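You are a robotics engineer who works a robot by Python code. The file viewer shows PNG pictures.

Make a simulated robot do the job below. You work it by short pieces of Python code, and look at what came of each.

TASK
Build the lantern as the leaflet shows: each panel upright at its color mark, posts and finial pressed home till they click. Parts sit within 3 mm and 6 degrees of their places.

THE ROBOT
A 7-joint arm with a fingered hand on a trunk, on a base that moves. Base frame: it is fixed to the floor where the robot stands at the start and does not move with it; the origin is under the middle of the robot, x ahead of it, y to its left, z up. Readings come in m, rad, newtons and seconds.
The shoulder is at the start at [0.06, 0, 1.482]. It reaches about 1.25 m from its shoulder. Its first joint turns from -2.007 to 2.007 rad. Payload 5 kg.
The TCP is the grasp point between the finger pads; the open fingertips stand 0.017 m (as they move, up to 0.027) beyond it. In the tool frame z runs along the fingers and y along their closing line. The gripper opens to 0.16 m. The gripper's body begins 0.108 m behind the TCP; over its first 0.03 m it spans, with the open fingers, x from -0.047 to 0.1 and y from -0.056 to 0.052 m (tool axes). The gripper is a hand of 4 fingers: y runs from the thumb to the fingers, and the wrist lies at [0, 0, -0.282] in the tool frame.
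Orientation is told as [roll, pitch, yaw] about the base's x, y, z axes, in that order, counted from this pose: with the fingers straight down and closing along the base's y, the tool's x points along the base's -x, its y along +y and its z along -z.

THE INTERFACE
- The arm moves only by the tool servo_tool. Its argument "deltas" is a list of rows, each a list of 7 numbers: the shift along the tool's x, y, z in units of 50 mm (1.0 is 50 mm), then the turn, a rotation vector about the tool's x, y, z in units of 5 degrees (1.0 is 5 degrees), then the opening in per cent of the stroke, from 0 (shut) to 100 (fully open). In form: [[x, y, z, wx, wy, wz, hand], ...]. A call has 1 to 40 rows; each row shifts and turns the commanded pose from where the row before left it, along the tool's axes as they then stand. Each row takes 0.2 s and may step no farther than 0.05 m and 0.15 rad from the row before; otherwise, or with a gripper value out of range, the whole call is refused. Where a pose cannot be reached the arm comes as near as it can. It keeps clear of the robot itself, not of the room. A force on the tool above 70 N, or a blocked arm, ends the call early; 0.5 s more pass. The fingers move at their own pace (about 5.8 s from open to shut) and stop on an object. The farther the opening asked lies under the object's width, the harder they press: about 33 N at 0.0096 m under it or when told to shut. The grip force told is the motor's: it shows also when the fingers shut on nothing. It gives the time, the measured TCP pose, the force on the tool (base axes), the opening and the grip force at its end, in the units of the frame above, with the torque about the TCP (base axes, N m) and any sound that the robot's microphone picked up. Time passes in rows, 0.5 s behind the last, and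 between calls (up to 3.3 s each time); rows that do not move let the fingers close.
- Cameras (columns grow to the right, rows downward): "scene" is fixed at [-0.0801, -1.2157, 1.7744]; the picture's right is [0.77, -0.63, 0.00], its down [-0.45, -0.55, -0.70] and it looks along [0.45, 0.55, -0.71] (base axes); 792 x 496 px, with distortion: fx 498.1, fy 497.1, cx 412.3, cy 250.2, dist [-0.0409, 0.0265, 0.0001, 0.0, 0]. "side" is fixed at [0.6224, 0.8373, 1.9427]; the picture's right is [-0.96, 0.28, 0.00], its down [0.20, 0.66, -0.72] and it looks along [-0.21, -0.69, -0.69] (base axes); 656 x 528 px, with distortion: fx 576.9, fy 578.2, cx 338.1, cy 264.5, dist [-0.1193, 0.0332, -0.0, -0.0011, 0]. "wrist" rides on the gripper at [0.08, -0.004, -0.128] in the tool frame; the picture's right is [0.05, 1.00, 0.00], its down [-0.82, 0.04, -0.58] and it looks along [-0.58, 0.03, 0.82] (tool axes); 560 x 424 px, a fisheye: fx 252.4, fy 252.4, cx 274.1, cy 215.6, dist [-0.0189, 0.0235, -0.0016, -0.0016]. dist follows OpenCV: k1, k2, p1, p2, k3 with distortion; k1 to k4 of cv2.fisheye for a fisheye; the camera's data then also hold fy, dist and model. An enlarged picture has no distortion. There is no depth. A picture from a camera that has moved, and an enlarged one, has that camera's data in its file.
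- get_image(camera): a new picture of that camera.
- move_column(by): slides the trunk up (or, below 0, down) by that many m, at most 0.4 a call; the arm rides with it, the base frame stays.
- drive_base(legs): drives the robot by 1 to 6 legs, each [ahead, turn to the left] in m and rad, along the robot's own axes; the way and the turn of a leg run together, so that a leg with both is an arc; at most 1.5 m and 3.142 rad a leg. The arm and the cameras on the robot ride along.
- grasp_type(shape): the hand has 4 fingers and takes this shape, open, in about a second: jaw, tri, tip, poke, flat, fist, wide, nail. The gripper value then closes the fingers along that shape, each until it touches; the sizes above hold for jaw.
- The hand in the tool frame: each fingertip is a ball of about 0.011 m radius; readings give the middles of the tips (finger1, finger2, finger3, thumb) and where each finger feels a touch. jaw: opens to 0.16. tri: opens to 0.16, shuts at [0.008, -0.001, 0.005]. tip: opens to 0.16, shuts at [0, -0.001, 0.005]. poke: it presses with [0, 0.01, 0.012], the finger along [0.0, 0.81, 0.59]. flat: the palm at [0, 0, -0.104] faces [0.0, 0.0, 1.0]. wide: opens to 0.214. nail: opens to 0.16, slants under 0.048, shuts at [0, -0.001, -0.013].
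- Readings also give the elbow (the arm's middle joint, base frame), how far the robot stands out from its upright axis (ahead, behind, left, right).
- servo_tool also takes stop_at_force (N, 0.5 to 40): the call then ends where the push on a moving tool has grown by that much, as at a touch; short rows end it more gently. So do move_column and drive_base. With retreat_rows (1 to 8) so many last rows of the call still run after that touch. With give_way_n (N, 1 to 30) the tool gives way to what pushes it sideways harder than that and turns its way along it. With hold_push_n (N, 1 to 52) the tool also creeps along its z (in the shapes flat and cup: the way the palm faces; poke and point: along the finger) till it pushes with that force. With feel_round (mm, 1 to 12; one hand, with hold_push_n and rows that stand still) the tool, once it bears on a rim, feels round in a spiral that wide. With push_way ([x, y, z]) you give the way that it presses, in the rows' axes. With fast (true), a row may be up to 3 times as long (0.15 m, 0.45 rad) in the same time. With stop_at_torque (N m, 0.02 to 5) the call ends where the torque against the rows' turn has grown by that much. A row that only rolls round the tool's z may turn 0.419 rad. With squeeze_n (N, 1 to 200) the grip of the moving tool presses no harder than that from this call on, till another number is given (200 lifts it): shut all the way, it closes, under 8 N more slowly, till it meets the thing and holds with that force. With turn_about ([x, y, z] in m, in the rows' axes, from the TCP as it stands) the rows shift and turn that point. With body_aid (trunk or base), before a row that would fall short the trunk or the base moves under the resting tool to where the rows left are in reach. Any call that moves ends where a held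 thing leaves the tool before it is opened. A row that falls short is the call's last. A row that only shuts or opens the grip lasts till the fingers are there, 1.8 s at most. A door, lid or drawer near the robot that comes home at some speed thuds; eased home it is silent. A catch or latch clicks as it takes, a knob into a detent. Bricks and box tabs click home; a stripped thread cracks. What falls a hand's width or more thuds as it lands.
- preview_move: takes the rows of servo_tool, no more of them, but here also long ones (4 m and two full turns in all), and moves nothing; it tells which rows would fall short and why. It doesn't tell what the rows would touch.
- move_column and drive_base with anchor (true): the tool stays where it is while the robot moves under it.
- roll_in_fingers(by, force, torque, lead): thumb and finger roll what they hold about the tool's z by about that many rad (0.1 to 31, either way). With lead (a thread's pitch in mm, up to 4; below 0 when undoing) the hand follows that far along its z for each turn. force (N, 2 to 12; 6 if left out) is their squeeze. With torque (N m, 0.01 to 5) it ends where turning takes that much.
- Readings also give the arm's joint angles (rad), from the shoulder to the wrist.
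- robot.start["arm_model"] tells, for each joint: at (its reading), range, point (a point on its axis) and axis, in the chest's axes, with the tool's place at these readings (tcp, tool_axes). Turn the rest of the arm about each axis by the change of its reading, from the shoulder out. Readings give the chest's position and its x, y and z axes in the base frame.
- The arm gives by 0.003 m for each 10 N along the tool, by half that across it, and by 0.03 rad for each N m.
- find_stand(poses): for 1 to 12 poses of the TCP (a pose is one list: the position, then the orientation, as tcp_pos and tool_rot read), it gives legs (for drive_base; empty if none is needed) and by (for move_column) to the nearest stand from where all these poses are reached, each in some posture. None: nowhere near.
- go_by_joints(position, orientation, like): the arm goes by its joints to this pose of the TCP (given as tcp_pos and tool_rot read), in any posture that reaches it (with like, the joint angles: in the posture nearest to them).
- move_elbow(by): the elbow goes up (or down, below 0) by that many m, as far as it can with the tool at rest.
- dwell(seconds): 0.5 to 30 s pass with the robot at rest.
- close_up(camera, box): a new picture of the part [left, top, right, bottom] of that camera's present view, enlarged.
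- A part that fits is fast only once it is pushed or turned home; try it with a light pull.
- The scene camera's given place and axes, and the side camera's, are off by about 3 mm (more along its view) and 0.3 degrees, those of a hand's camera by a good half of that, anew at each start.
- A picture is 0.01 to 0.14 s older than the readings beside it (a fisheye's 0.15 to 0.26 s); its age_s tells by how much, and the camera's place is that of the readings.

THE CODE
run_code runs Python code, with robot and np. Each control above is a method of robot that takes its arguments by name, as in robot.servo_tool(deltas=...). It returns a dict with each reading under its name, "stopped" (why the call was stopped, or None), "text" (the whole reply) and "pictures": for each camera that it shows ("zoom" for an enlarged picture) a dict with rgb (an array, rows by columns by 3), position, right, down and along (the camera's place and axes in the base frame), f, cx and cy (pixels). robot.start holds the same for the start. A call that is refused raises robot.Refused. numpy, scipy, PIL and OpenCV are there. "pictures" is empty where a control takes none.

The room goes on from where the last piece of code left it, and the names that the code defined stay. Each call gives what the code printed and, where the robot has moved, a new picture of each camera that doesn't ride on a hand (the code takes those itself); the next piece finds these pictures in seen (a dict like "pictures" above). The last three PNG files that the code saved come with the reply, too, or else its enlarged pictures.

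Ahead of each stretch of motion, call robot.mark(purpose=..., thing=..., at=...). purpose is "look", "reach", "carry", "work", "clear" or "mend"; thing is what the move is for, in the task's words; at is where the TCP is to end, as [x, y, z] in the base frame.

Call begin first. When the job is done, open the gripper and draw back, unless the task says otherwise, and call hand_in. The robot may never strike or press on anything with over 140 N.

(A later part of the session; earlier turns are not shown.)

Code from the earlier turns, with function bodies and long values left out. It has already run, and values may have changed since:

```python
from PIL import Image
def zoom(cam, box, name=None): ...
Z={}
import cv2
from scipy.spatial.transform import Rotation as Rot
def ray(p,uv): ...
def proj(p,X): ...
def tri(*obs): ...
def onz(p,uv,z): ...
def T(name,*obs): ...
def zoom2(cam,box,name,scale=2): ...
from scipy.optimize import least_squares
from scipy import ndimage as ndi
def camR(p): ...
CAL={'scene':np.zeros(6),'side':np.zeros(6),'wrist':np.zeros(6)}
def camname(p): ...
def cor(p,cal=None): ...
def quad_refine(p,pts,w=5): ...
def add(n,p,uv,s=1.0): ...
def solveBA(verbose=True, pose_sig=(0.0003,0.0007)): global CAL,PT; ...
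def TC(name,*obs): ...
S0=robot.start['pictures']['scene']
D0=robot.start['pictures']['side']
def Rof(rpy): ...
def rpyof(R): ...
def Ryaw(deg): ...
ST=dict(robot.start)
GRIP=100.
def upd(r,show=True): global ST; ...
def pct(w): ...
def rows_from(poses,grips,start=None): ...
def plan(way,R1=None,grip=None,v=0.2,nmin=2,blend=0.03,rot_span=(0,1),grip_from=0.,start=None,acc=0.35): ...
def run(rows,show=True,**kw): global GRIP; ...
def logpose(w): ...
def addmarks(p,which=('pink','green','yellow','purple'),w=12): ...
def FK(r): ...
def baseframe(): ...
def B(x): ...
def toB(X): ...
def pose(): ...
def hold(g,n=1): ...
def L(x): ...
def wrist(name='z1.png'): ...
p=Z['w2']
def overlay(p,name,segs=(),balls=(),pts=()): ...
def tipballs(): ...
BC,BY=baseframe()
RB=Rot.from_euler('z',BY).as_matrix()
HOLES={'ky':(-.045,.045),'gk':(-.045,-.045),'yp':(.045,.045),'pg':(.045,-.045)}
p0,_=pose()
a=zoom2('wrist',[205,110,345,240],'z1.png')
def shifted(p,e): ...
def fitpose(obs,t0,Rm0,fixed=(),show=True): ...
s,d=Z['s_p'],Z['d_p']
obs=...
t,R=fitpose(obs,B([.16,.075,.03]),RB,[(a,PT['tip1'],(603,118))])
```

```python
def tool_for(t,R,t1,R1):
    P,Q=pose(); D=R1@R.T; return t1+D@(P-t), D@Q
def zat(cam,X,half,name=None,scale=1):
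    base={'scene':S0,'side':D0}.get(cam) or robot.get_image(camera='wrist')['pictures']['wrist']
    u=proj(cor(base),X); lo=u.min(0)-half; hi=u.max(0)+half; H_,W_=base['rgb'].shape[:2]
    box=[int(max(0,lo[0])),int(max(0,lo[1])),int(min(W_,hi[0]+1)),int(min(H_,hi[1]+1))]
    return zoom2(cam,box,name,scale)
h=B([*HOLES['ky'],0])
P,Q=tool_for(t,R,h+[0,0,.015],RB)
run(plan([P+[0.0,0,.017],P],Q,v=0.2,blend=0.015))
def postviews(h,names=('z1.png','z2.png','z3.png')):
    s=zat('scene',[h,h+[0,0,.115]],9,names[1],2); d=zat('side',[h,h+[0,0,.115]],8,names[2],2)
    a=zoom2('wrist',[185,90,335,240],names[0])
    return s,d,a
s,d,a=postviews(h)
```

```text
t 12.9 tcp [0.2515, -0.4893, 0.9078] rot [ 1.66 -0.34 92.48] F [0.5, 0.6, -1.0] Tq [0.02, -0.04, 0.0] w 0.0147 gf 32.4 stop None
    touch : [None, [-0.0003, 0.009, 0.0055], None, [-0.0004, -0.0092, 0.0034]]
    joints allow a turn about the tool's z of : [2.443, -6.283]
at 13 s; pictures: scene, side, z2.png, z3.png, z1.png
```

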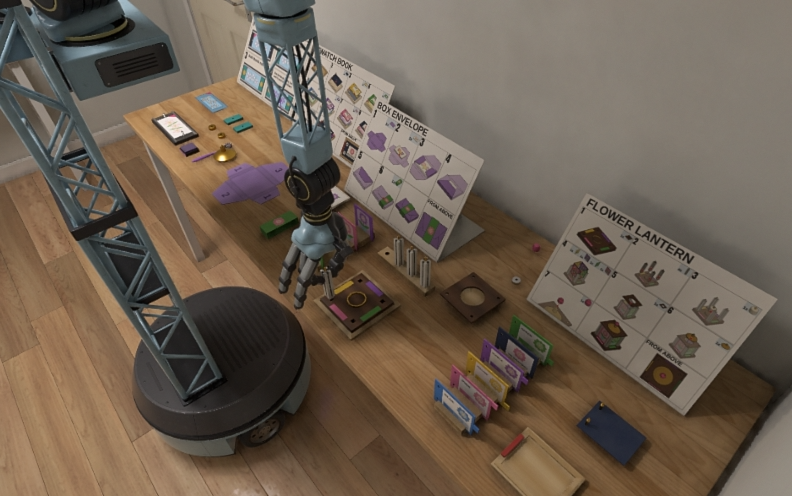

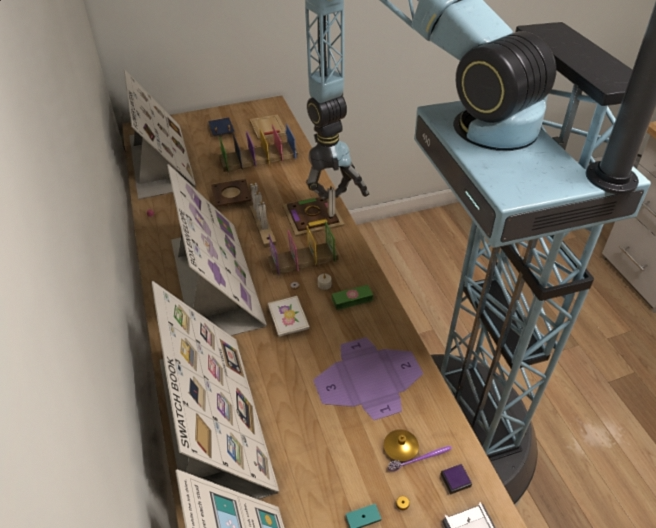

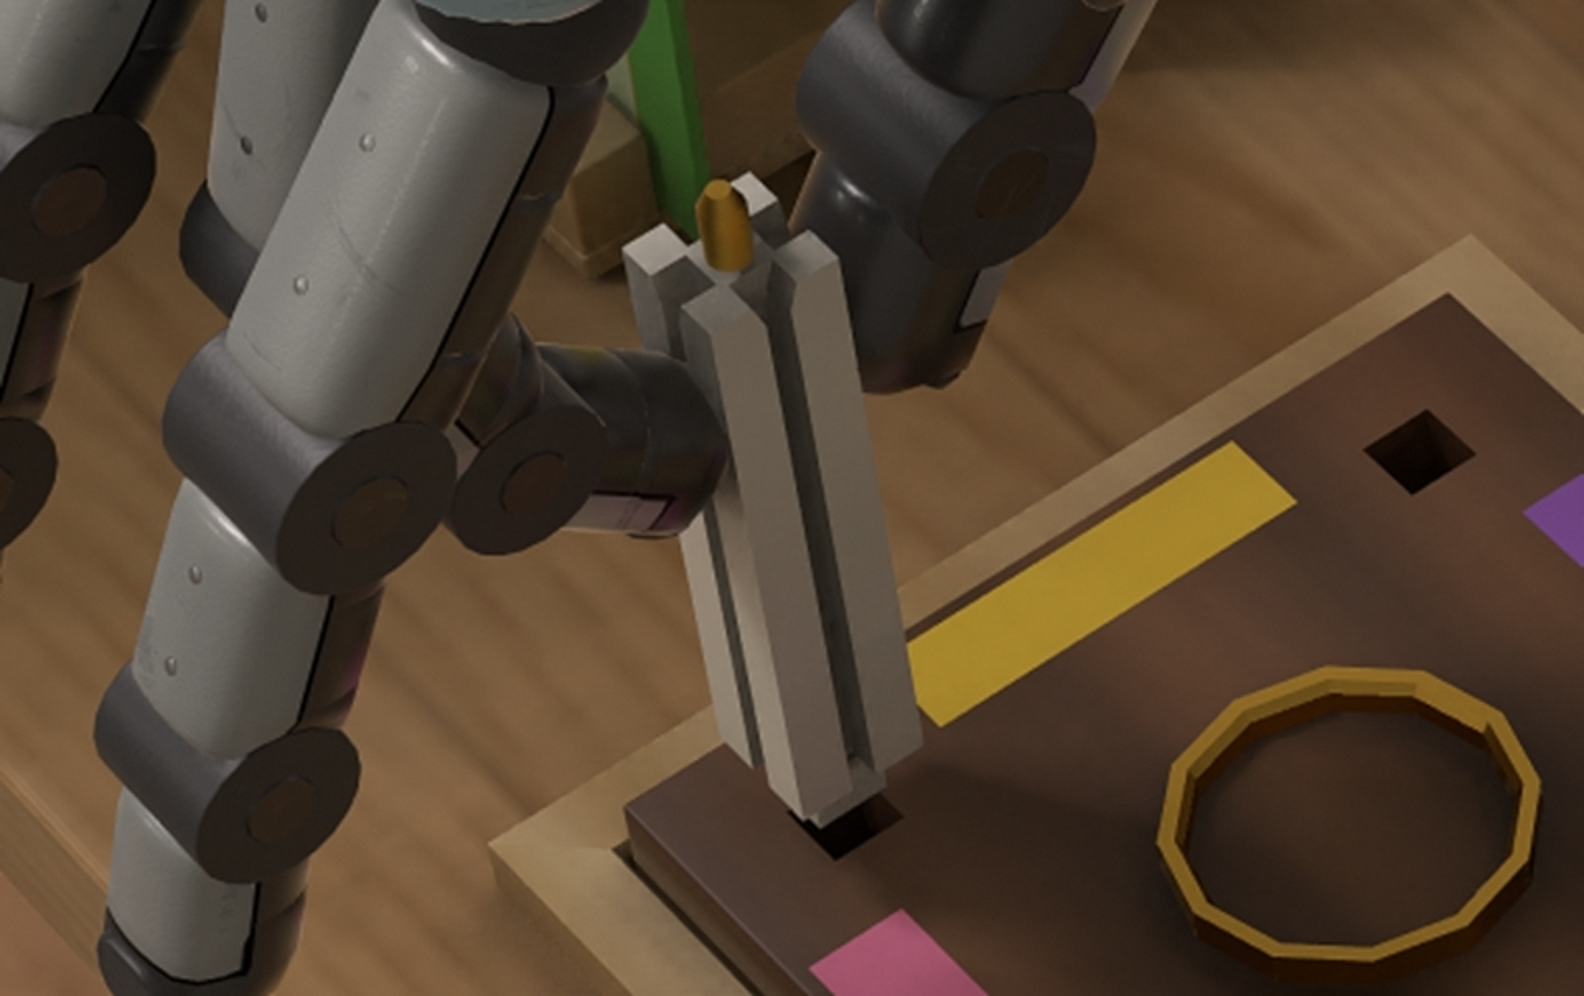

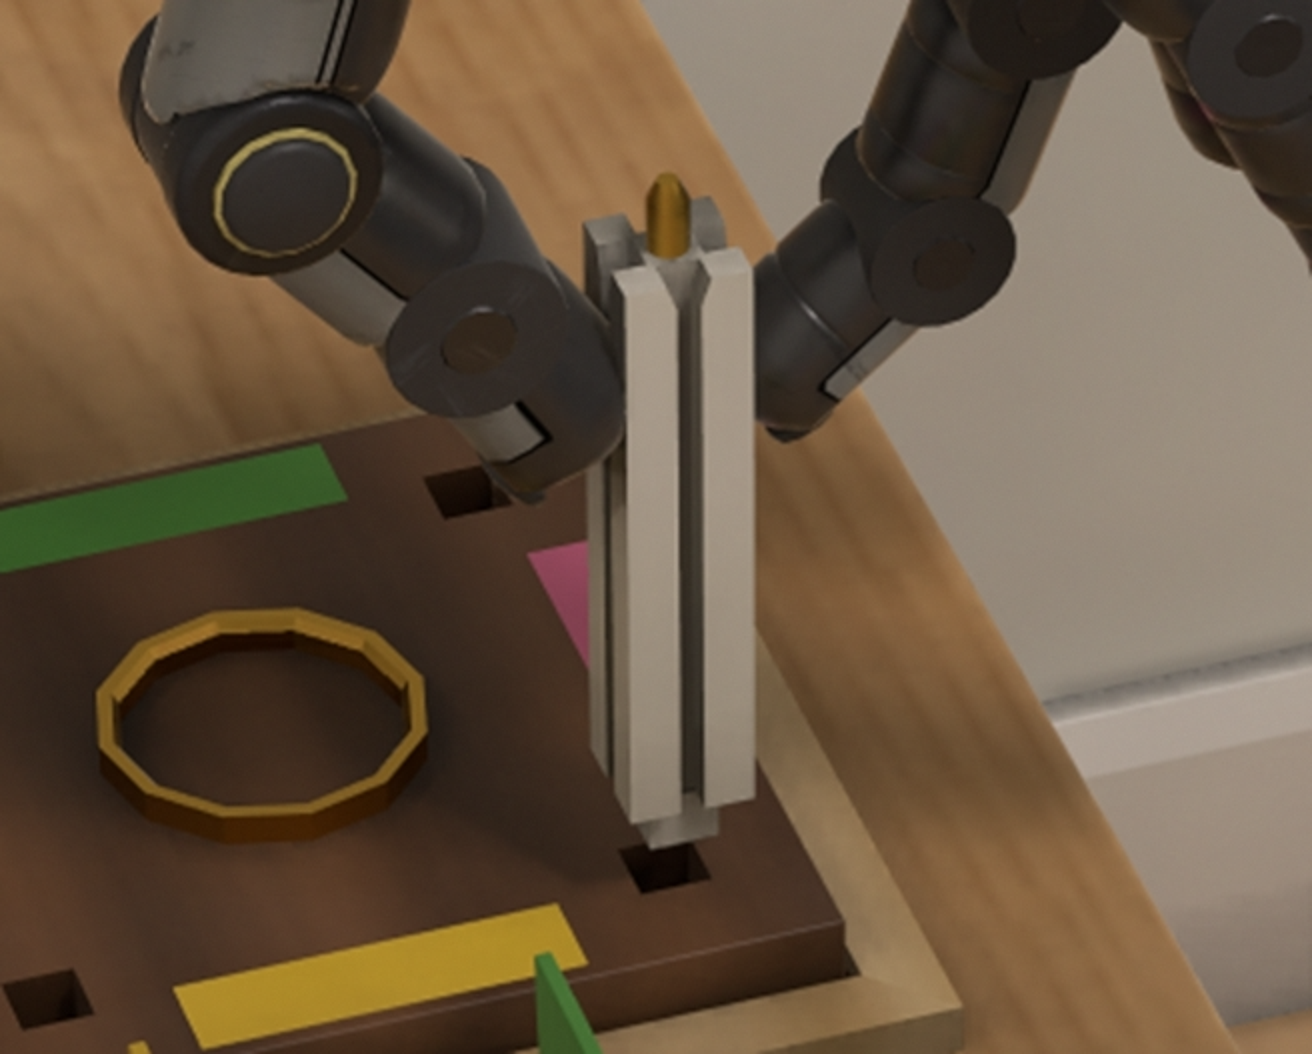

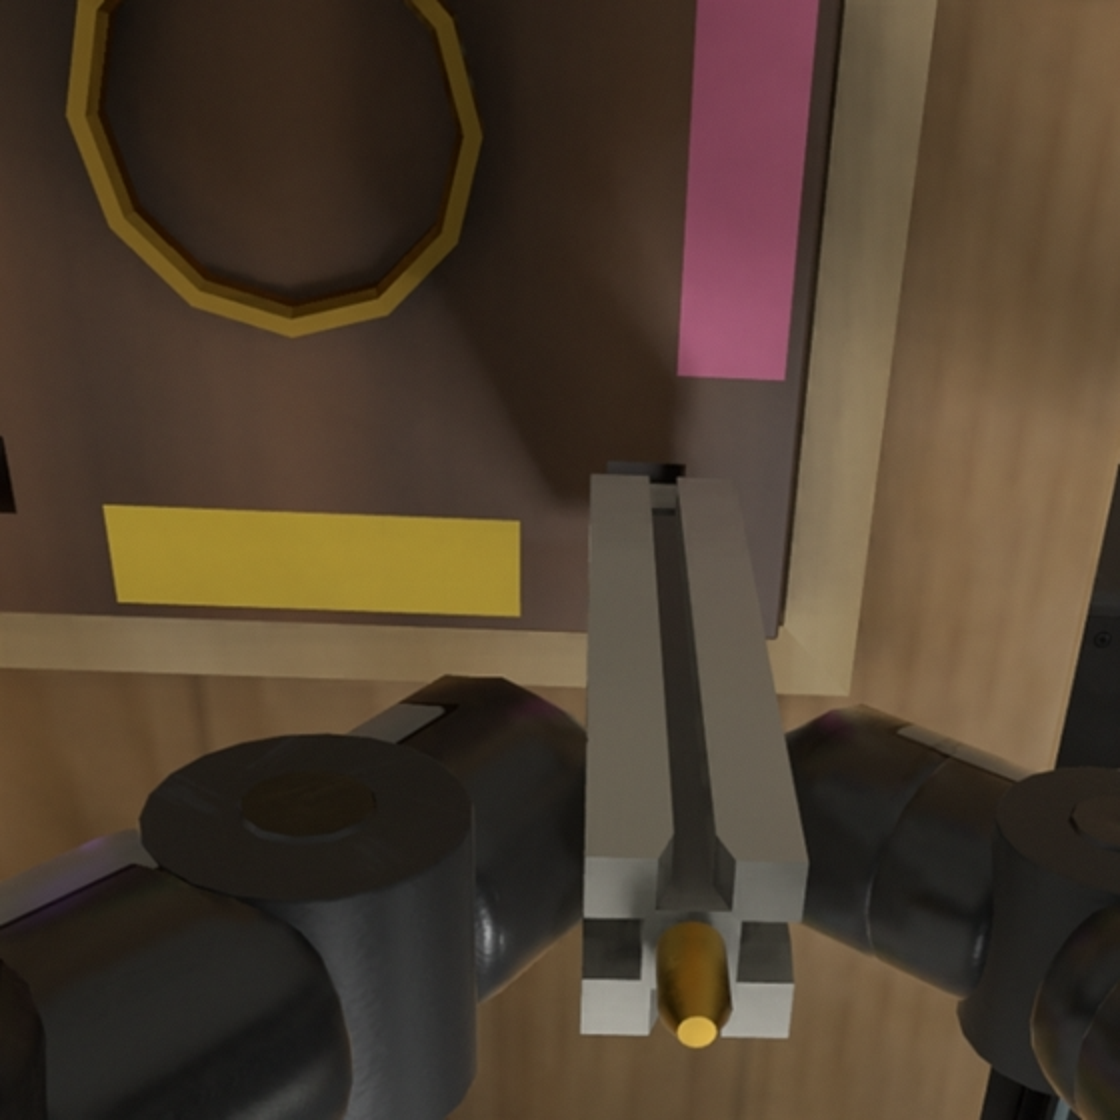

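```python
obs=[(s,(-9,-9,0),(803,819)),(s,(-9,9,0),(724,743)),(s,(9,-9,0),(923,743)),(s,(-9,9,90),(622,249)),(s,(9,-9,90),(838,255)),(s,(0,0,101),(718,190)),
(d,(9,9,0),(631,824)),(d,(-9,9,0),(755,797)),(d,(9,-9,0),(591,748)),(d,(0,0,101),(667,179)),(d,(9,-9,90),(583,222)),
(a,(9,-9,0),(591,474)),(a,(-9,-9,0),(734,479)),(a,(9,-9,90),(586,856)),(a,(-9,-9,90),(808,862)),(a,(9,9,90),(581,1033)),(a,(-9,9,90),(790,1038)),(a,(0,0,101),(697,1032))]
fx=[(a,PT['pink2'],(678,376)),(a,PT['pink1'],(785,380)),(a,PT['yellow0'],(520,521)),(a,PT['yellow1'],(520,617)),(a,PT['yellow2'],(118,602)),(a,PT['yellow3'],(104,504)),(a,B([-.045+.00525,.045-.00525,0]),(607,461)),(a,B([-.045-.00525,.045-.00525,0]),(686,464))]
t,R=fitpose(obs,h,RB,fx)
hc=[B([-.045+i*.00525,.045+j*.00525,0]) for i,j in ((-1,-1),(1,-1),(1,1),(-1,1))]
print(proj(cor(s),hc),'seen (836,860),(904,817),-,(786,816)'); print(proj(cor(d),hc),'seen -, (619,850),(641,895),(711,880)')
print(proj(cor(d),[PT['yellow0'],PT['yellow3']]),(557,903),(174,988)); print(proj(cor(s),[PT['yellow0'],PT['yellow3']]),(940,727),(1297,502))
for w_,zz in ((4.75,9),(4.75,10),(5,10)): print(proj(cor(d),[t+R@np.array(m)/1000 for m in((w_,w_,-zz),(-w_,w_,-zz))]).round(1).tolist(),'(651,848),(718,834)',proj(cor(s),[t+R@np.array(m)/1000 for m in((-w_,-w_,-zz),(w_,-w_,-zz))]).round(1).tolist(),'(821,828),(886,787)')
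print(pose()[0],P)
```

```text
res [0.6, 1.1, -5.3, -8.3, 0.6, 0.4, -0.2, -1.4, 0.1, 1.4, 0.0, -1.3, 0.9, 0.4, -0.4, 0.8, -0.4, 0.2, 0.7, -0.3, 0.5, -0.6, -0.4, -0.9, 0.5, -1.0, -0.7, 1.0, 0.1, -0.3, 0.8, 0.5, -1.4, -1.4, 0.4, -0.3, -0.3, -0.2, 0.7, 0.6, 0.4, -0.3, 0.5, -0.2, -0.5, 0.1, -1.9, 0.6, 1.1, 0.8, 0.4, 1.0, -0.1, -1.1, -2.2, -0.6, 0.6, -0.9]
pos in base mm [-46.51  44.77  15.61] rot deg [ 0.5  -0.26  0.27]
[[834.6709 858.4955]
 [904.1573 814.5158]
 [855.274  765.6725]
 [785.9052 809.2599]] seen (836,860),(904,817),-,(786,816)
[[687.1797 832.9704]
 [616.2685 848.4151]
 [639.9383 893.4894]
 [711.1028 877.9193]] seen -, (619,850),(641,895),(711,880)
[[556.2323 902.8374]
 [171.7789 987.4618]] (557, 903) (174, 988)
[[ 940.5382  725.8733]
 [1298.8488  500.6308]] (940, 727) (1297, 502)
[[651.6, 850.7], [716.0, 836.7]] (651,848),(718,834) [[820.6, 827.5], [883.5, 787.2]] (821,828),(886,787)
[[651.6, 856.3], [716.0, 842.3]] (651,848),(718,834) [[821.5, 832.6], [884.4, 792.3]] (821,828),(886,787)
[[650.5, 857.8], [718.3, 843.0]] (651,848),(718,834) [[821.0, 834.8], [887.3, 792.4]] (821,828),(886,787)
[ 0.2512 -0.4896  0.908 ] [ 0.2534 -0.4876  0.9071]
at 13 s; pictures: none, as the robot has not moved
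```

```python
def box_edges(lo,hi,campos_local):
    lo=np.array(lo,float);hi=np.array(hi,float); c=campos_local; E=[]
    vis=lambda ax,sd: (c[ax]<lo[ax]) if sd==0 else (c[ax]>hi[ax])
    for ax in range(3):
        o=[k for k in range(3) if k!=ax]
        for s0 in (0,1):
            for s1 in (0,1):
                nv=int(vis(o[0],s0))+int(vis(o[1],s1))
                if nv:
                    a=lo.copy(); a[o[0]]=(lo,hi)[s0][o[0]]; a[o[1]]=(lo,hi)[s1][o[1]]; b=a.copy(); b[ax]=hi[ax]; E.append((a,b,ax,nv))
    return E
def post_samples(c):
    S=[]
    for a,b,ax,nv in box_edges((-9,-9,0),(9,9,90),c):
        fs=np.linspace(.03,.97,22) if ax==2 else [.07,.14,.21,.27,.73,.79,.86,.93]
        if nv==2 and ax!=2: continue
        for f in fs: S.append((a+(b-a)*f,(b-a)/np.linalg.norm(b-a)))
    return np.array([s[0] for s in S])/1000,np.array([s[1] for s in S])
def mark_samples():
    S=[];D=[]
    for n in ('pink','green','yellow','purple'):
        for i in range(4):
            a,b=MK[n][i],MK[n][(i+1)%4]; l=np.linalg.norm(b-a)
            for f in np.linspace(.1,.9,14 if l>.03 else 6): S.append(B(a+(b-a)*f));D.append(RB@(b-a)/l)
    return np.array(S),np.array(D)
MK={n:np.array([toB(PT[n+str(i)]) for i in range(4)]) for n in ('pink','green','yellow','purple')}
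for n in MK:
    m=MK[n]*1000; m[:,2]=0
    for v in (28,48.5,62.5): 
        k=np.abs(np.abs(m)-v)<1; m[k]=np.sign(m[k])*v
    print(n,np.abs(m-MK[n]*1000).max()); MK[n]=m/1000
def hidden(campos,X,boxes):
    out=np.zeros(len(X),bool)
    for t,R,lo,hi in boxes:
        o=(campos-t)@R*1000; x=(X-t)@R*1000; dd=x-o
        with np.errstate(all='ignore'):
            t0=(np.array(lo)-o)/dd; t1=(np.array(hi)-o)/dd
        tn=np.minimum(t0,t1).max(1); tf=np.maximum(t0,t1).min(1); out|=(tn<tf)&(tn<.999)&(tf>0)
    return out
def find_edges(p,q,X,D,w,thr=1.2):
    if '_g' not in p: p['_g']=ndi.gaussian_filter(p['rgb'].astype(np.float32),(1.2,1.2,0))
    im=p['_g']; u=proj(q,X); tt=proj(q,X+D*.001)-u; tt/=np.linalg.norm(tt,axis=1)[:,None]; n=np.stack([-tt[:,1],tt[:,0]],1)
    ss=np.arange(-w-3,w+3.01,.5); xy=u[:,None]+ss[None,:,None]*n[:,None]
    ok=(xy[...,0].min(1)>1)&(xy[...,0].max(1)<im.shape[1]-2)&(xy[...,1].min(1)>1)&(xy[...,1].max(1)<im.shape[0]-2)
    v=np.stack([ndi.map_coordinates(im[...,k],[xy[...,1],xy[...,0]],order=1) for k in range(3)],-1)
    g=ndi.gaussian_filter1d(np.linalg.norm(np.gradient(v,.5,axis=1),axis=2),1.5,axis=1)
    pk=(g>=np.roll(g,1,1))&(g>=np.roll(g,-1,1))&(np.abs(ss)<=w)&(g>thr)
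    sc=np.where(pk,np.sqrt(g)*np.exp(-.5*(ss/w)**2),0); k=sc.argmax(1); ok&=sc.max(1)>0; k=np.clip(k,1,len(ss)-2); i=np.arange(len(k))
    den=g[i,k-1]-2*g[i,k]+g[i,k+1]; off=ss[k]+.5*np.where(den<0,.5*(g[i,k-1]-g[i,k+1])/(den-1e-9),0)
    return ok,u+n*off[:,None],n
OCC=[]
def track(pics,t0,R0_,samples,selfbox=None,ws=(2.5,1.5,.8,.5),marks=mark_samples,save=None,prior=(.004,.05),show=True):
    x=np.r_[t0,np.zeros(9)]
    for wmm in ws:
        R=Rot.from_rotvec(x[3:6]).as_matrix()@R0_; items=[]
        for p in pics:
            isw=camname(p)=='wrist'; q=shifted(p,x[6:]) if isw else cor(p)
            ppm=p['f']/max((x[:3]-q['position'])@q['along'],.05)/1000
            if samples is not None:
                M,D=samples((q['position']-x[:3])@R*1000); X=x[:3]+M@R.T
                ok,e,n=find_edges(p,q,X,D@R.T,max(3,wmm*ppm)); ok&=~hidden(q['position'],X,OCC)
                items.append((p,isw,True,M[ok],e[ok],n[ok]))
            if isw and marks is not None:
                X,D=marks(); ok,e,n=find_edges(p,q,X,D,max(3,wmm*ppm),3); ok&=~hidden(q['position'],X,OCC+([(x[:3],R,*selfbox)] if selfbox else []))
                items.append((p,isw,False,X[ok],e[ok],n[ok]))
        def f(x):
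            R=Rot.from_rotvec(x[3:6]).as_matrix()@R0_; r=[]
            for p,isw,mov,M,e,n in items:
                if len(M)==0: continue
                q=shifted(p,x[6:]) if isw else cor(p)
                r.append(((proj(q,x[:3]+M@R.T if mov else M)-e)*n).sum(1))
            return np.concatenate(r+[x[6:9]/.0007,x[9:]/.003,(x[:3]-t0)/prior[0],x[3:6]/prior[1]])
        so=least_squares(f,x,x_scale=.001,loss='cauchy',f_scale=max(1,wmm*2)); x=so.x
    R=Rot.from_rotvec(x[3:6]).as_matrix()@R0_
    k=0;st=[]
    for it in items: 
        r=so.fun[k:k+len(it[3])];k+=len(it[3]); st.append((camname(it[0]),'part' if it[2] else 'marks',int((np.abs(r)<1.5).sum()),len(r)))
    if show: print(st); print('pos in base mm',(toB(x[:3])*1000).round(2),'rot deg',np.degrees(Rot.from_matrix(RB.T@R).as_euler('zyx'))[::-1].round(2),'cam err',(x[6:]*1000).round(1))
    if save:
        for p,name in zip(pics,save):
            if not name: continue
            q=shifted(p,x[6:]) if camname(p)=='wrist' else cor(p); im=p['rgb'].copy()
            for pp,isw,mov,M,e,n in items:
                if pp is p and len(M):
                    for u in proj(q,x[:3]+M@R.T if mov else M): cv2.circle(im,tuple((u*16).astype(int)),30,(0,255,255) if mov else (255,0,0),-1,cv2.LINE_AA,4)
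            Image.fromarray(im).save(name)
    global WERR; WERR=x[6:]
    return x[:3],R
PB=((-9.5,-9.5,0),(9.5,9.5,90))
t2,R2=track([s,d,a],h+[0,0,.015],RB,post_samples,PB)
t3,R3=track([s,d],h+[0,0,.015],RB,post_samples,PB)
```

```text
pink 0.06397456070267538
green 0.07552965574753046
yellow 0.09528538474601334
purple 0.19211878059227416
[('scene', 'part', 88, 89), ('side', 'part', 89, 91), ('wrist', 'part', 89, 98), ('wrist', 'marks', 68, 68)]
pos in base mm [-46.51  44.72  15.64] rot deg [ 0.47 -0.26 -0.09] cam err [-0.2 -1.4 -2.4 -4.5  2.6 -2.6]
[('scene', 'part', 88, 89), ('side', 'part', 89, 91)]
pos in base mm [-46.52  44.65  15.61] rot deg [ 0.4  -0.24 -0.19] cam err [0. 0. 0. 0. 0. 0.]
at 13 s; pictures: none, as the robot has not moved
```

```python
def pv(h,save=False):
    s=zat('scene',[h,h+[0,0,.115]],9,'z2.png' if save else None,2); d=zat('side',[h,h+[0,0,.115]],8,'z3.png' if save else None,2)
    return [s,d]
def nudge(dv,n=3,Rw=None,**kw):
    P,Q=pose(); return run(plan([P+dv],Q if Rw is None else Rw@Q,nmin=n,v=0.05),**kw)
def to_pose(t,R,t1,R1,n=3,**kw):
    P1,Q1=tool_for(t,R,t1,R1); return run(plan([P1],Q1,nmin=n,v=0.05),**kw)
t,R=t2,R2
to_pose(t,R,h+[0,0,.0115],RB)
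t,R=track(pv(h),h+[0,0,.0115],RB,post_samples,PB)
```

```text
t 13.9 tcp [0.2536, -0.4892, 0.9029] rot [ 1.72  0.29 92.19] F [0.2, 0.8, 0.2] Tq [0.04, 0.02, 0.05] w 0.0147 gf 33.0 stop None
    touch : [None, [0.0003, 0.0086, 0.0044], None, [0.0, -0.0092, 0.0035]]
    joints allow a turn about the tool's z of : [3.84, -6.283]
[('scene', 'part', 86, 88), ('side', 'part', 87, 89)]
pos in base mm [-41.53  45.76   9.62] rot deg [ 0.58 -2.08 -0.15] cam err [0. 0. 0. 0. 0. 0.]
at 14 s; pictures: scene, side, 068_zoom.png, 069_zoom.png
```

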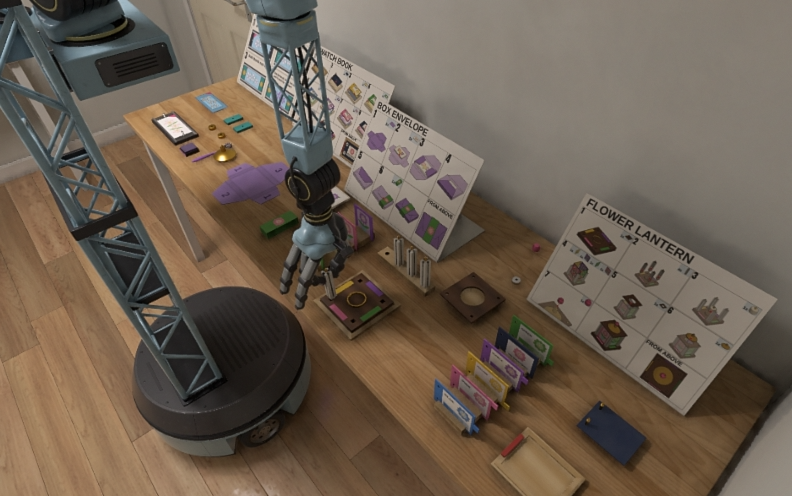

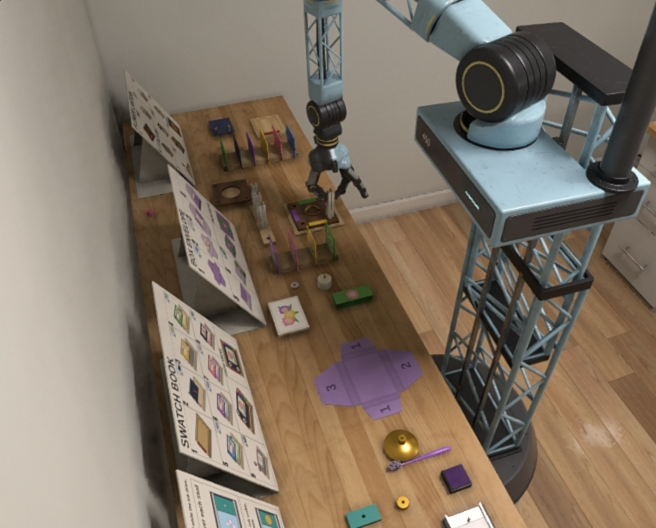

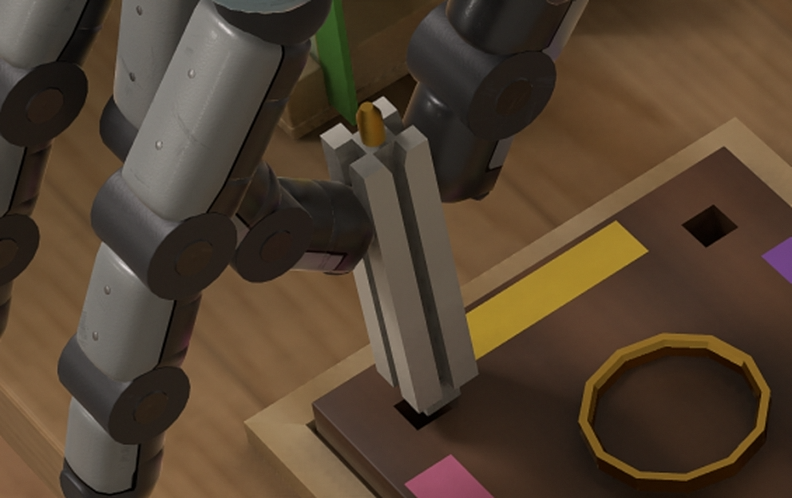

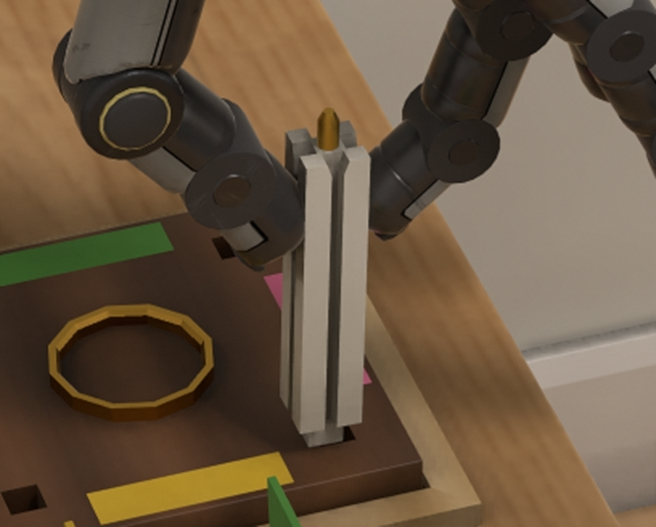

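```python
a_old=a
s,d=pv(h); a=zoom2('wrist',[185,90,335,240],None)
Image.fromarray(((a['rgb'].astype(float)+a_old['rgb'])/2).astype(np.uint8)).save('z1.png')
t,R=track([s,d,a],t,R,post_samples,PB)
print(ST['text']); print(FK(ST)[0],np.degrees(rpyof(FK(ST)[1]))); logpose(a); print(a['position']-a_old['position'])
```

```text
[('scene', 'part', 86, 87), ('side', 'part', 87, 89), ('wrist', 'part', 76, 90), ('wrist', 'marks', 69, 69)]
pos in base mm [-41.52  45.81   9.64] rot deg [ 0.63 -2.09 -0.19] cam err [ 0.4 -0.4 -0.5  1.7  2.5 -1.9]
time_s: 13.9
tcp_pos: [0.2536, -0.4892, 0.9029]
tool_rot: [0.03, 0.005, 1.609]
contact_force: [0.2, 0.8, 0.2]
wrist_torque: [0.04, 0.02, 0.05]
grip_width: 0.0147
grasp_force: 33.0
shape: tip
fingertips: [[0.0303, 0.0946, 0.0047], [0.0004, 0.0159, 0.0054], [-0.0306, 0.0971, 0.0039], [-0.0004, -0.0183, 0.0022]]
touch: [-, [0.0003, 0.0086, 0.0044], -, [0.0, -0.0092, 0.0035]]
joint angles: [1.145, 1.157, -0.035, 1.963, 0.091, 0.028, 1.85]
elbow: [0.2526, -0.4321, 1.6398]
joints allow a turn about the tool's z of: [3.84, -6.283]
trunk travel left (down, up): [-0.837, 0.153]
robot x, y, heading: [0.0013, -0.0015, 0.0]
stands out: [0.336, 0.31, 0.35, 0.595]
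chest position: [-0.0003, -0.0001, 1.4828]
chest axes: [[1.0, 0.0, -0.0001], [0.0, 1.0, 0.0001], [0.0001, -0.0001, 1.0]]
[ 0.2536 -0.4891  0.903 ] [ 1.7119  0.2975 92.3783]
cam in tool [ 0.0796 -0.0049 -0.1275] [-28.1765 -26.8424  83.9603]
[ 0.0031  0.0014 -0.003 ]
at 14 s; pictures: z1.png
```

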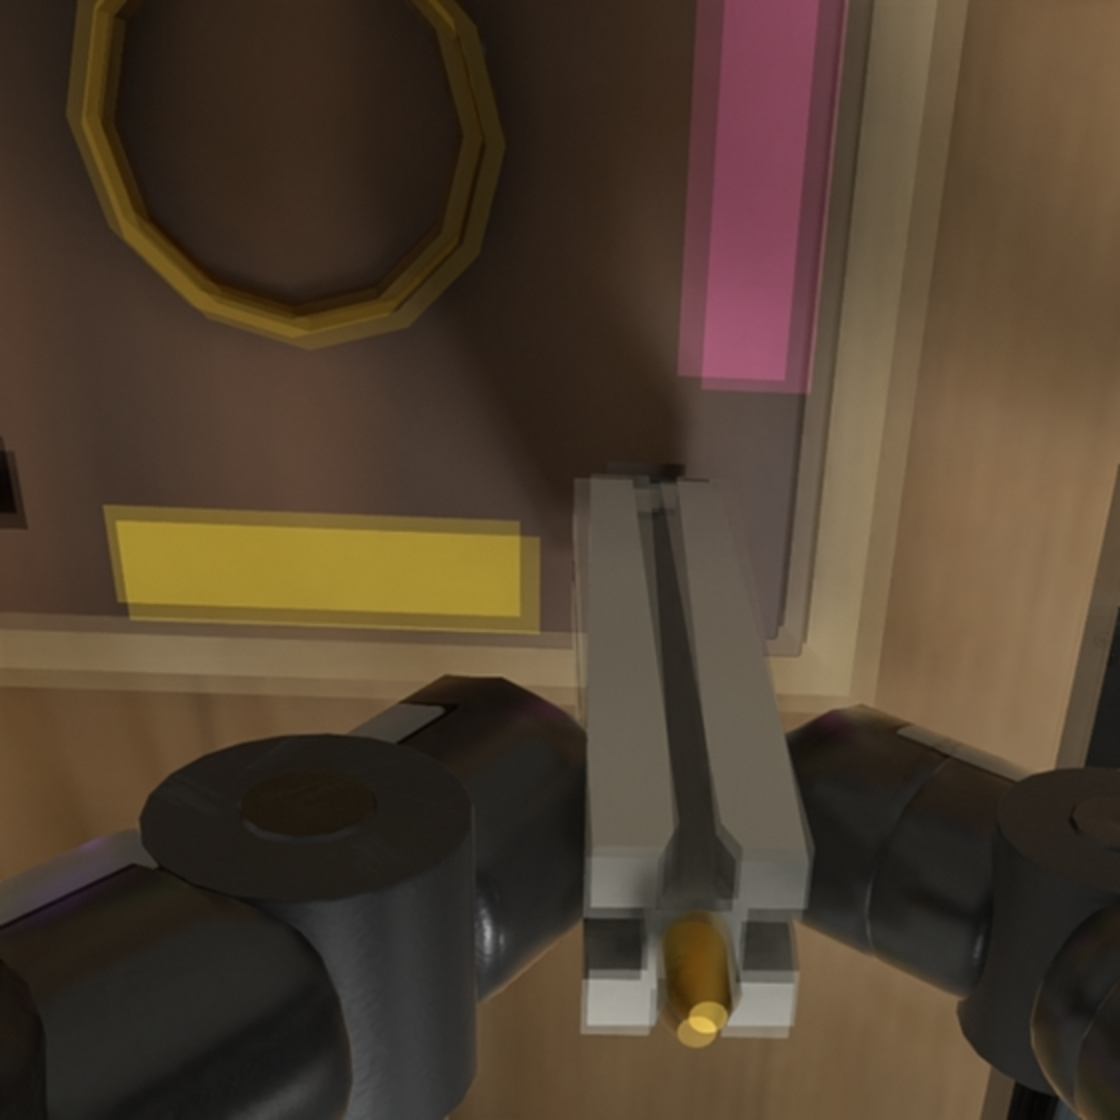

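```python
def pvw(h): return pv(h)+[zoom2('wrist',[185,90,335,240],None)]
def inhand(t,R,a):
    q=shifted(a,WERR); Rc=np.stack([q['right'],q['down'],q['along']],1)
    Rt=Rc@RCT.T; pt=q['position']-Rt@PCT
    print(' true tcp in base mm',(toB(pt)*1000).round(2),'rpy',np.degrees(rpyof(Rt)).round(2),'| read',(toB(pose()[0])*1000).round(2),'| part in tool',(Rt.T@(t-pt)*1000).round(2),'axis',np.degrees(Rt.T@R[:,2])[:2].round(2))
    return pt,Rt
Rn=Rot.from_rotvec(np.radians([-28.15,-26.79,84.0])).as_matrix()
RCT=Rn@Rot.from_rotvec(CAL['wrist'][3:]).as_matrix(); PCT=np.array([.0803,-.0042,-.1283])+Rn@CAL['wrist'][:3]
inhand(t,R,a)
to_pose(t,R,h+[0,0,.0102],RB,n=4)
pics=pvw(h); t,R=track(pics,h+[0,0,.0102],RB,post_samples,PB); inhand(t,R,pics[2]); print(ST['fingertips'])
Image.fromarray(pics[1]['rgb'][::2,::2]).save('z1.png')
```

```text
true tcp in base mm [-43.97  44.4   85.41] rpy [ 1.74  0.33 92.48] | read [-43.95  44.45  86.03] | part in tool [-1.85 -4.76 75.65] axis [0.96 3.83]
t 15.0 tcp [0.2537, -0.4876, 0.9009] rot [ 3.95  0.57 92.88] F [-1.2, -0.2, -0.2] Tq [-0.04, -0.03, -0.01] w 0.0147 gf 33.0 stop None
    touch : [None, [-0.0002, 0.0095, 0.0052], None, [0.0005, -0.009, 0.0042]]
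    joints allow a turn about the tool's z of : [2.269, -6.283]
[('scene', 'part', 88, 90), ('side', 'part', 88, 92), ('wrist', 'part', 70, 88), ('wrist', 'marks', 68, 68)]
pos in base mm [-43.68  45.63   9.48] rot deg [ 0.25 -0.22  0.21] cam err [ 0.2 -2.2 -1.6 -4.9 -4.2  1.8]
 true tcp in base mm [-43.58  44.48  86.1 ] rpy [ 3.86  0.35 92.53] | read [-44.27  46.33  84.76] | part in tool [-1.62 -5.05 76.45] axis [0.6  4.08]
[[0.0303, 0.0946, 0.0047], [0.0004, 0.0159, 0.0054], [-0.0306, 0.0971, 0.0039], [-0.0004, -0.0183, 0.0022]]
at 15 s; pictures: scene, side, z1.png
```

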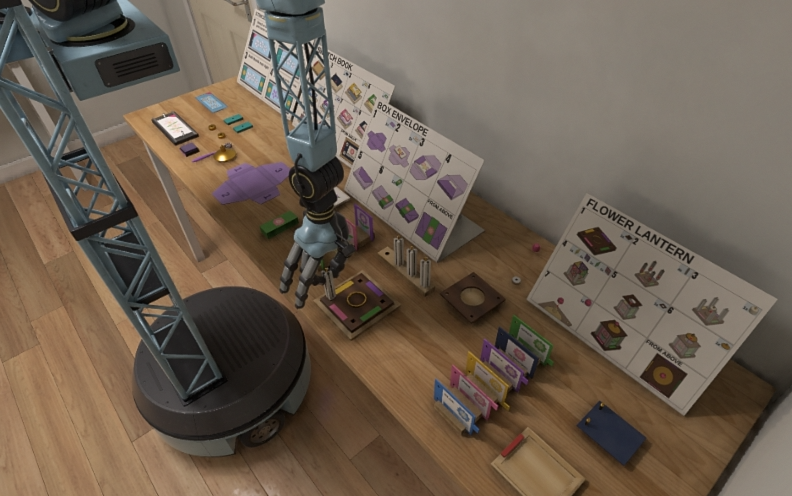

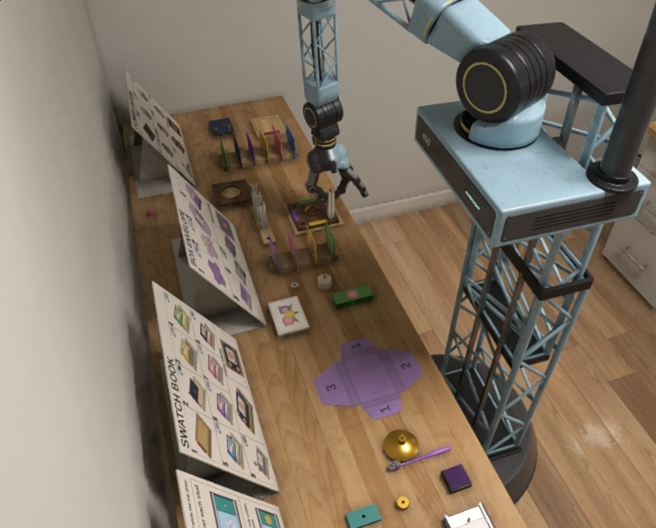

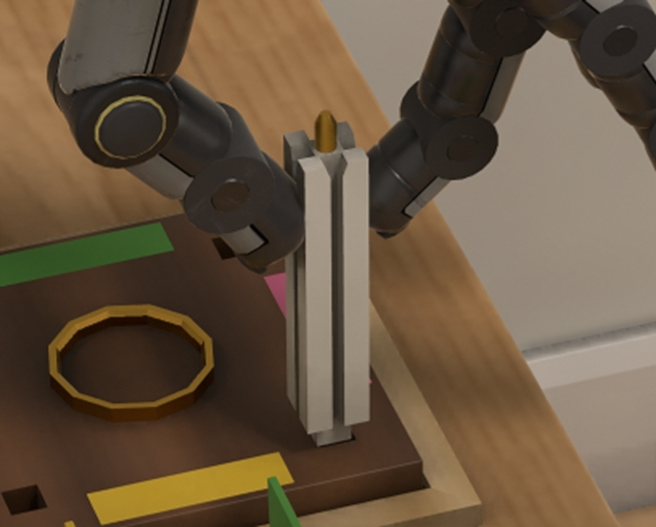

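```python
print(ST['joint angles'])
nudge(np.r_[(h-t)[:2],0.0004],n=2)
pics=pvw(h); t,R=track(pics,h+[0,0,.0095],RB,post_samples,PB); inhand(t,R,pics[2]); print(ST['fingertips'])
Image.fromarray(pics[1]['rgb'][::2,::2]).save('z1.png')
```

```text
[1.086, 1.161, -0.077, 1.962, 0.108, 0.037, 1.868]
t 15.7 tcp [0.252, -0.4888, 0.9028] rot [ 3.95  0.63 92.88] F [0.5, 0.5, -0.1] Tq [-0.01, 0.01, 0.01] w 0.0147 gf 33.0 stop None
    touch : [None, [0.0003, 0.0091, 0.0048], None, [-0.0002, -0.009, 0.0039]]
    joints allow a turn about the tool's z of : [2.269, -6.283]
[('scene', 'part', 87, 91), ('side', 'part', 87, 91), ('wrist', 'part', 70, 88), ('wrist', 'marks', 70, 70)]
pos in base mm [-45.6   44.61  10.3 ] rot deg [0.11 0.07 0.56] cam err [ 0.2 -2.7 -0.4  0.2 -1.2 -4. ]
 true tcp in base mm [-45.22  44.08  86.24] rpy [ 3.79  0.77 92.9 ] | read [-45.97  45.38  86.75] | part in tool [-1.55 -4.65 75.79] axis [0.88 3.72]
[[0.0303, 0.0946, 0.0047], [0.0004, 0.0159, 0.0054], [-0.0306, 0.0971, 0.0039], [-0.0004, -0.0183, 0.0022]]
at 16 s; pictures: scene, side, z1.png
```

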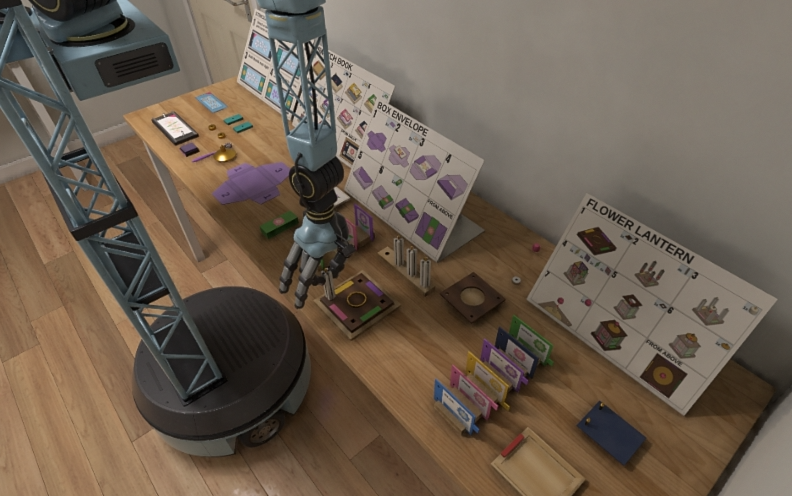

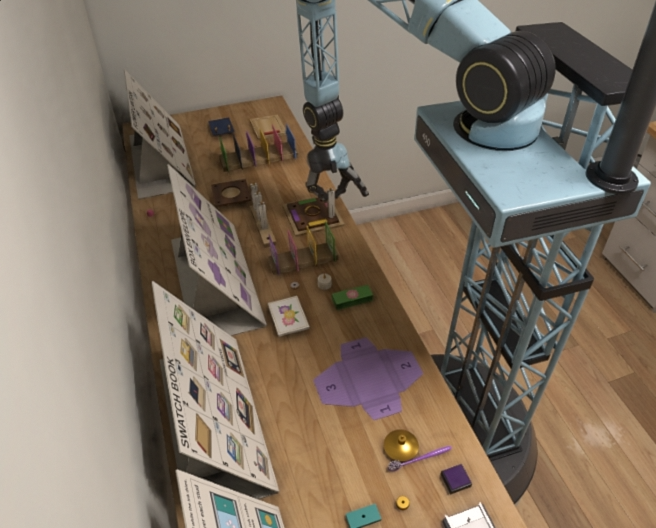

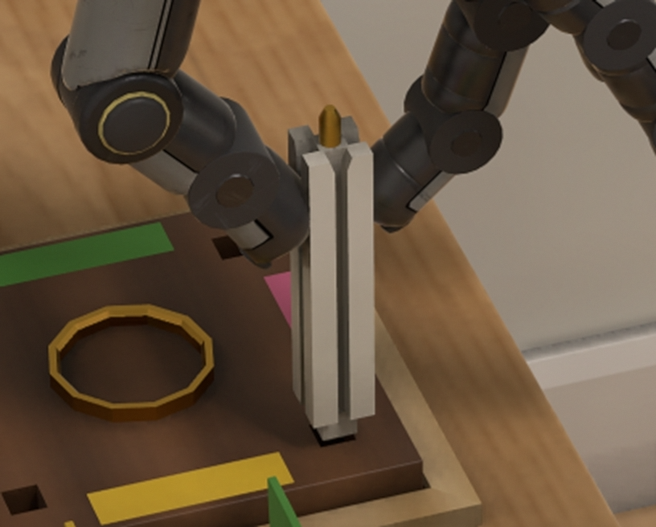

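```python
for k in range(2):
    pics=pvw(h); t,R=track(pics,h+[0,0,.0095],RB,post_samples,PB); inhand(t,R,pics[2]); print([p['age_s'] for p in pics])
Image.fromarray(pics[1]['rgb'][::4,::4]).save('z1.png')
```

```text
[('scene', 'part', 87, 90), ('side', 'part', 87, 91), ('wrist', 'part', 71, 88), ('wrist', 'marks', 70, 70)]
pos in base mm [-45.6   44.61  10.28] rot deg [0.1  0.07 0.58] cam err [ 0.2 -2.7 -0.4  0.2 -1.2 -4. ]
 true tcp in base mm [-45.22  44.08  86.24] rpy [ 3.79  0.77 92.9 ] | read [-45.97  45.38  86.75] | part in tool [-1.55 -4.65 75.8 ] axis [0.87 3.72]
[0.132, 0.118, 0.187]
[('scene', 'part', 88, 91), ('side', 'part', 87, 90), ('wrist', 'part', 71, 89), ('wrist', 'marks', 70, 70)]
pos in base mm [-45.6   44.6   10.29] rot deg [0.1  0.07 0.59] cam err [ 0.1 -2.7 -0.4  0.2 -1.1 -4. ]
 true tcp in base mm [-45.21  44.08  86.25] rpy [ 3.8   0.77 92.9 ] | read [-45.97  45.38  86.75] | part in tool [-1.55 -4.65 75.81] axis [0.88 3.72]
[0.132, 0.118, 0.187]
at 16 s; pictures: z1.png
```

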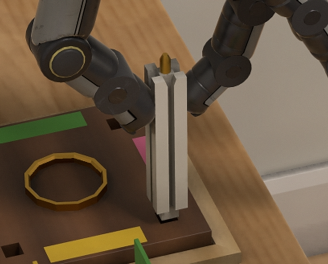

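```python
robot.mark(purpose='work',thing='first post',at=L(h+[0,0,.076]))
def lin(steps,g=None):
    P,Q=pose(); ps=P+np.cumsum(np.array(steps,float),0)
    return rows_from([(p,Q) for p in ps],[GRIP if g is None else g]*len(ps))
run(lin([[.0003,.0002,-.0005]]+[[0,0,-.001]]*6+[[0,0,0]]*2),stop_at_force=4)
pics=pvw(h); t,R=track(pics,h+[0,0,.006],RB,post_samples,PB,ws=(3.5,2.5,1.5,.8,.5)); inhand(t,R,pics[2])
Image.fromarray(pics[1]['rgb'][::2,::2]).save('z1.png')
```

```text
t 17.7 tcp [0.2518, -0.4873, 0.8974] rot [ 3.95  0.63 92.88] F [0.8, 0.4, -0.2] Tq [0.02, -0.03, -0.01] w 0.0147 gf 32.7 stop None
    mean force : [-0.04, 0.1, -0.38]
    touch : [None, [-0.0003, 0.0084, 0.0054], None, [-0.0004, -0.0089, 0.0035]]
    joints allow a turn about the tool's z of : [2.269, -6.283]
[('scene', 'part', 87, 88), ('side', 'part', 88, 92), ('wrist', 'part', 71, 87), ('wrist', 'marks', 70, 70)]
pos in base mm [-45.4   44.78   4.29] rot deg [ 0.16 -0.25  0.4 ] cam err [ 0.3 -2.2 -0.3 -1.8  1.1 -1.5]
 true tcp in base mm [-45.39  43.98  80.53] rpy [ 3.93  0.59 92.93] | read [-45.68  45.48  81.1 ] | part in tool [-1.59 -5.23 76.05] axis [0.76 4.18]
at 18 s; pictures: scene, side, z1.png
```

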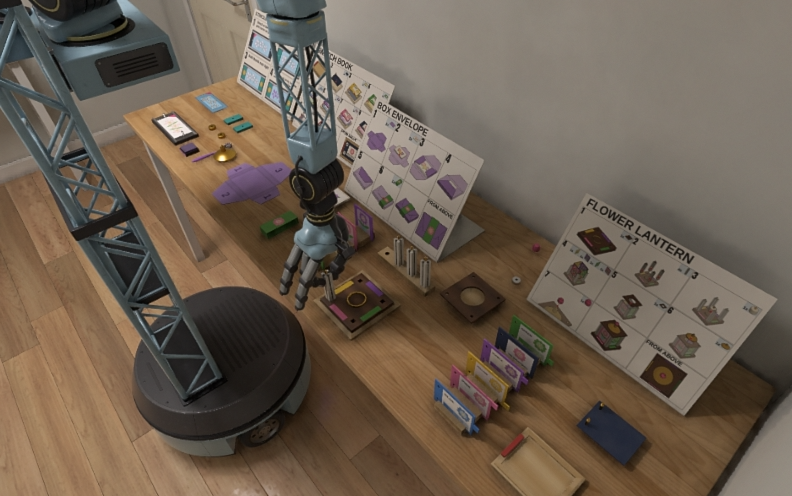

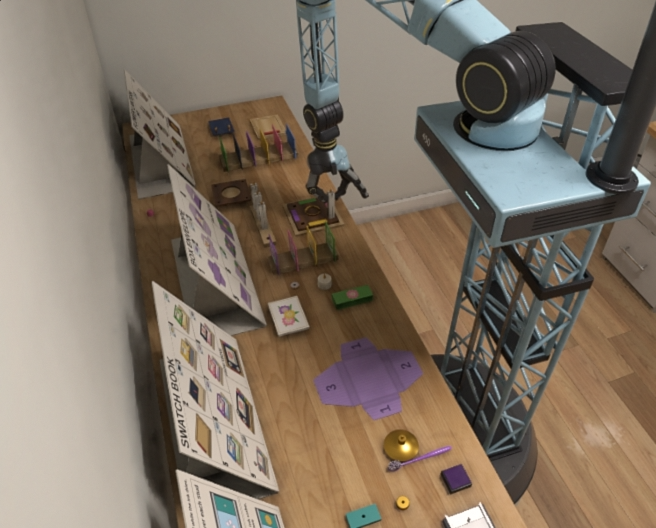

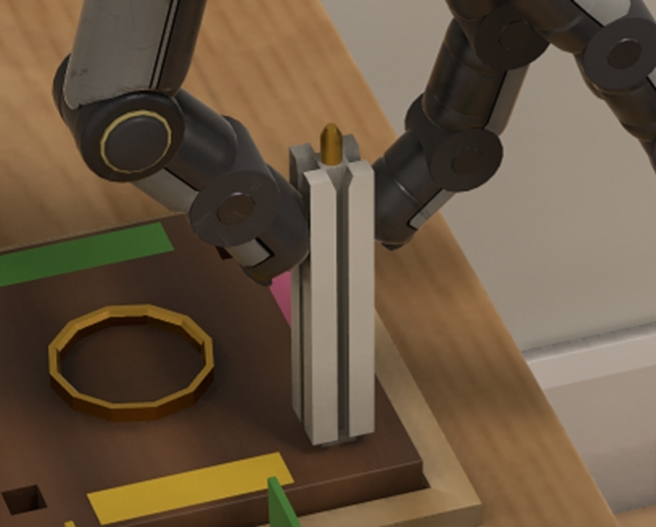

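```python
r=run(lin([[0,0,-.0015]]*8),stop_at_force=20); print(r['text'])
pics=pvw(h); t,R=track(pics,h+[0,0,.001],RB,post_samples,PB,ws=(3.5,2.5,1.5,.8,.5)); inhand(t,R,pics[2])
Image.fromarray(pics[1]['rgb'][::2,::2]).save('z1.png')
```

```text
t 19.6 tcp [0.2532, -0.488, 0.8915] rot [ 3.95  0.74 92.82] F [-1.3, 0.5, 18.3] Tq [-0.04, 0.07, 0.01] w 0.0151 gf 33.3 stop None
    touch : [None, [-0.0002, 0.0094, 0.005], None, [-0.0008, -0.0082, 0.0033]]
    joints allow a turn about the tool's z of : [3.84, -6.283]
    heard : snap
time_s: 19.6
tcp_pos: [0.2532, -0.488, 0.8915]
tool_rot: [0.069, 0.013, 1.62]
contact_force: [-1.3, 0.5, 18.3]
wrist_torque: [-0.04, 0.07, 0.01]
grip_width: 0.0151
grasp_force: 33.3
shape: tip
fingertips: [[0.0303, 0.0946, 0.0047], [0.0004, 0.0159, 0.0054], [-0.0306, 0.0971, 0.0039], [-0.0007, -0.0166, 0.0033]]
touch: [-, [-0.0002, 0.0094, 0.005], -, [-0.0008, -0.0082, 0.0033]]
joint angles: [1.084, 1.183, -0.079, 1.946, 0.115, 0.03, 1.864]
elbow: [0.2825, -0.4243, 1.6308]
joints allow a turn about the tool's z of: [3.84, -6.283]
trunk travel left (down, up): [-0.837, 0.153]
robot x, y, heading: [0.0013, -0.0015, 0.0]
stands out: [0.358, 0.31, 0.35, 0.592]
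chest position: [-0.0003, -0.0012, 1.4812]
chest axes: [[1.0, 0.0, 0.0003], [0.0, 1.0, -0.0004], [-0.0003, 0.0004, 1.0]]
heard: snap
[('scene', 'part', 87, 90), ('side', 'part', 88, 89), ('wrist', 'part', 70, 86), ('wrist', 'marks', 70, 70)]
pos in base mm [-45.09  44.94  -0.26] rot deg [ 0.13 -0.02  0.39] cam err [ 1.7 -1.8 -1.7 -5.7 -0.2 -2. ]
 true tcp in base mm [-44.43  44.09  75.11] rpy [ 3.99  0.58 92.91] | read [-44.64  44.82  74.14] | part in tool [-1.62 -4.59 75.22] axis [0.71 4.01]
at 20 s; pictures: scene, side, z1.png
```

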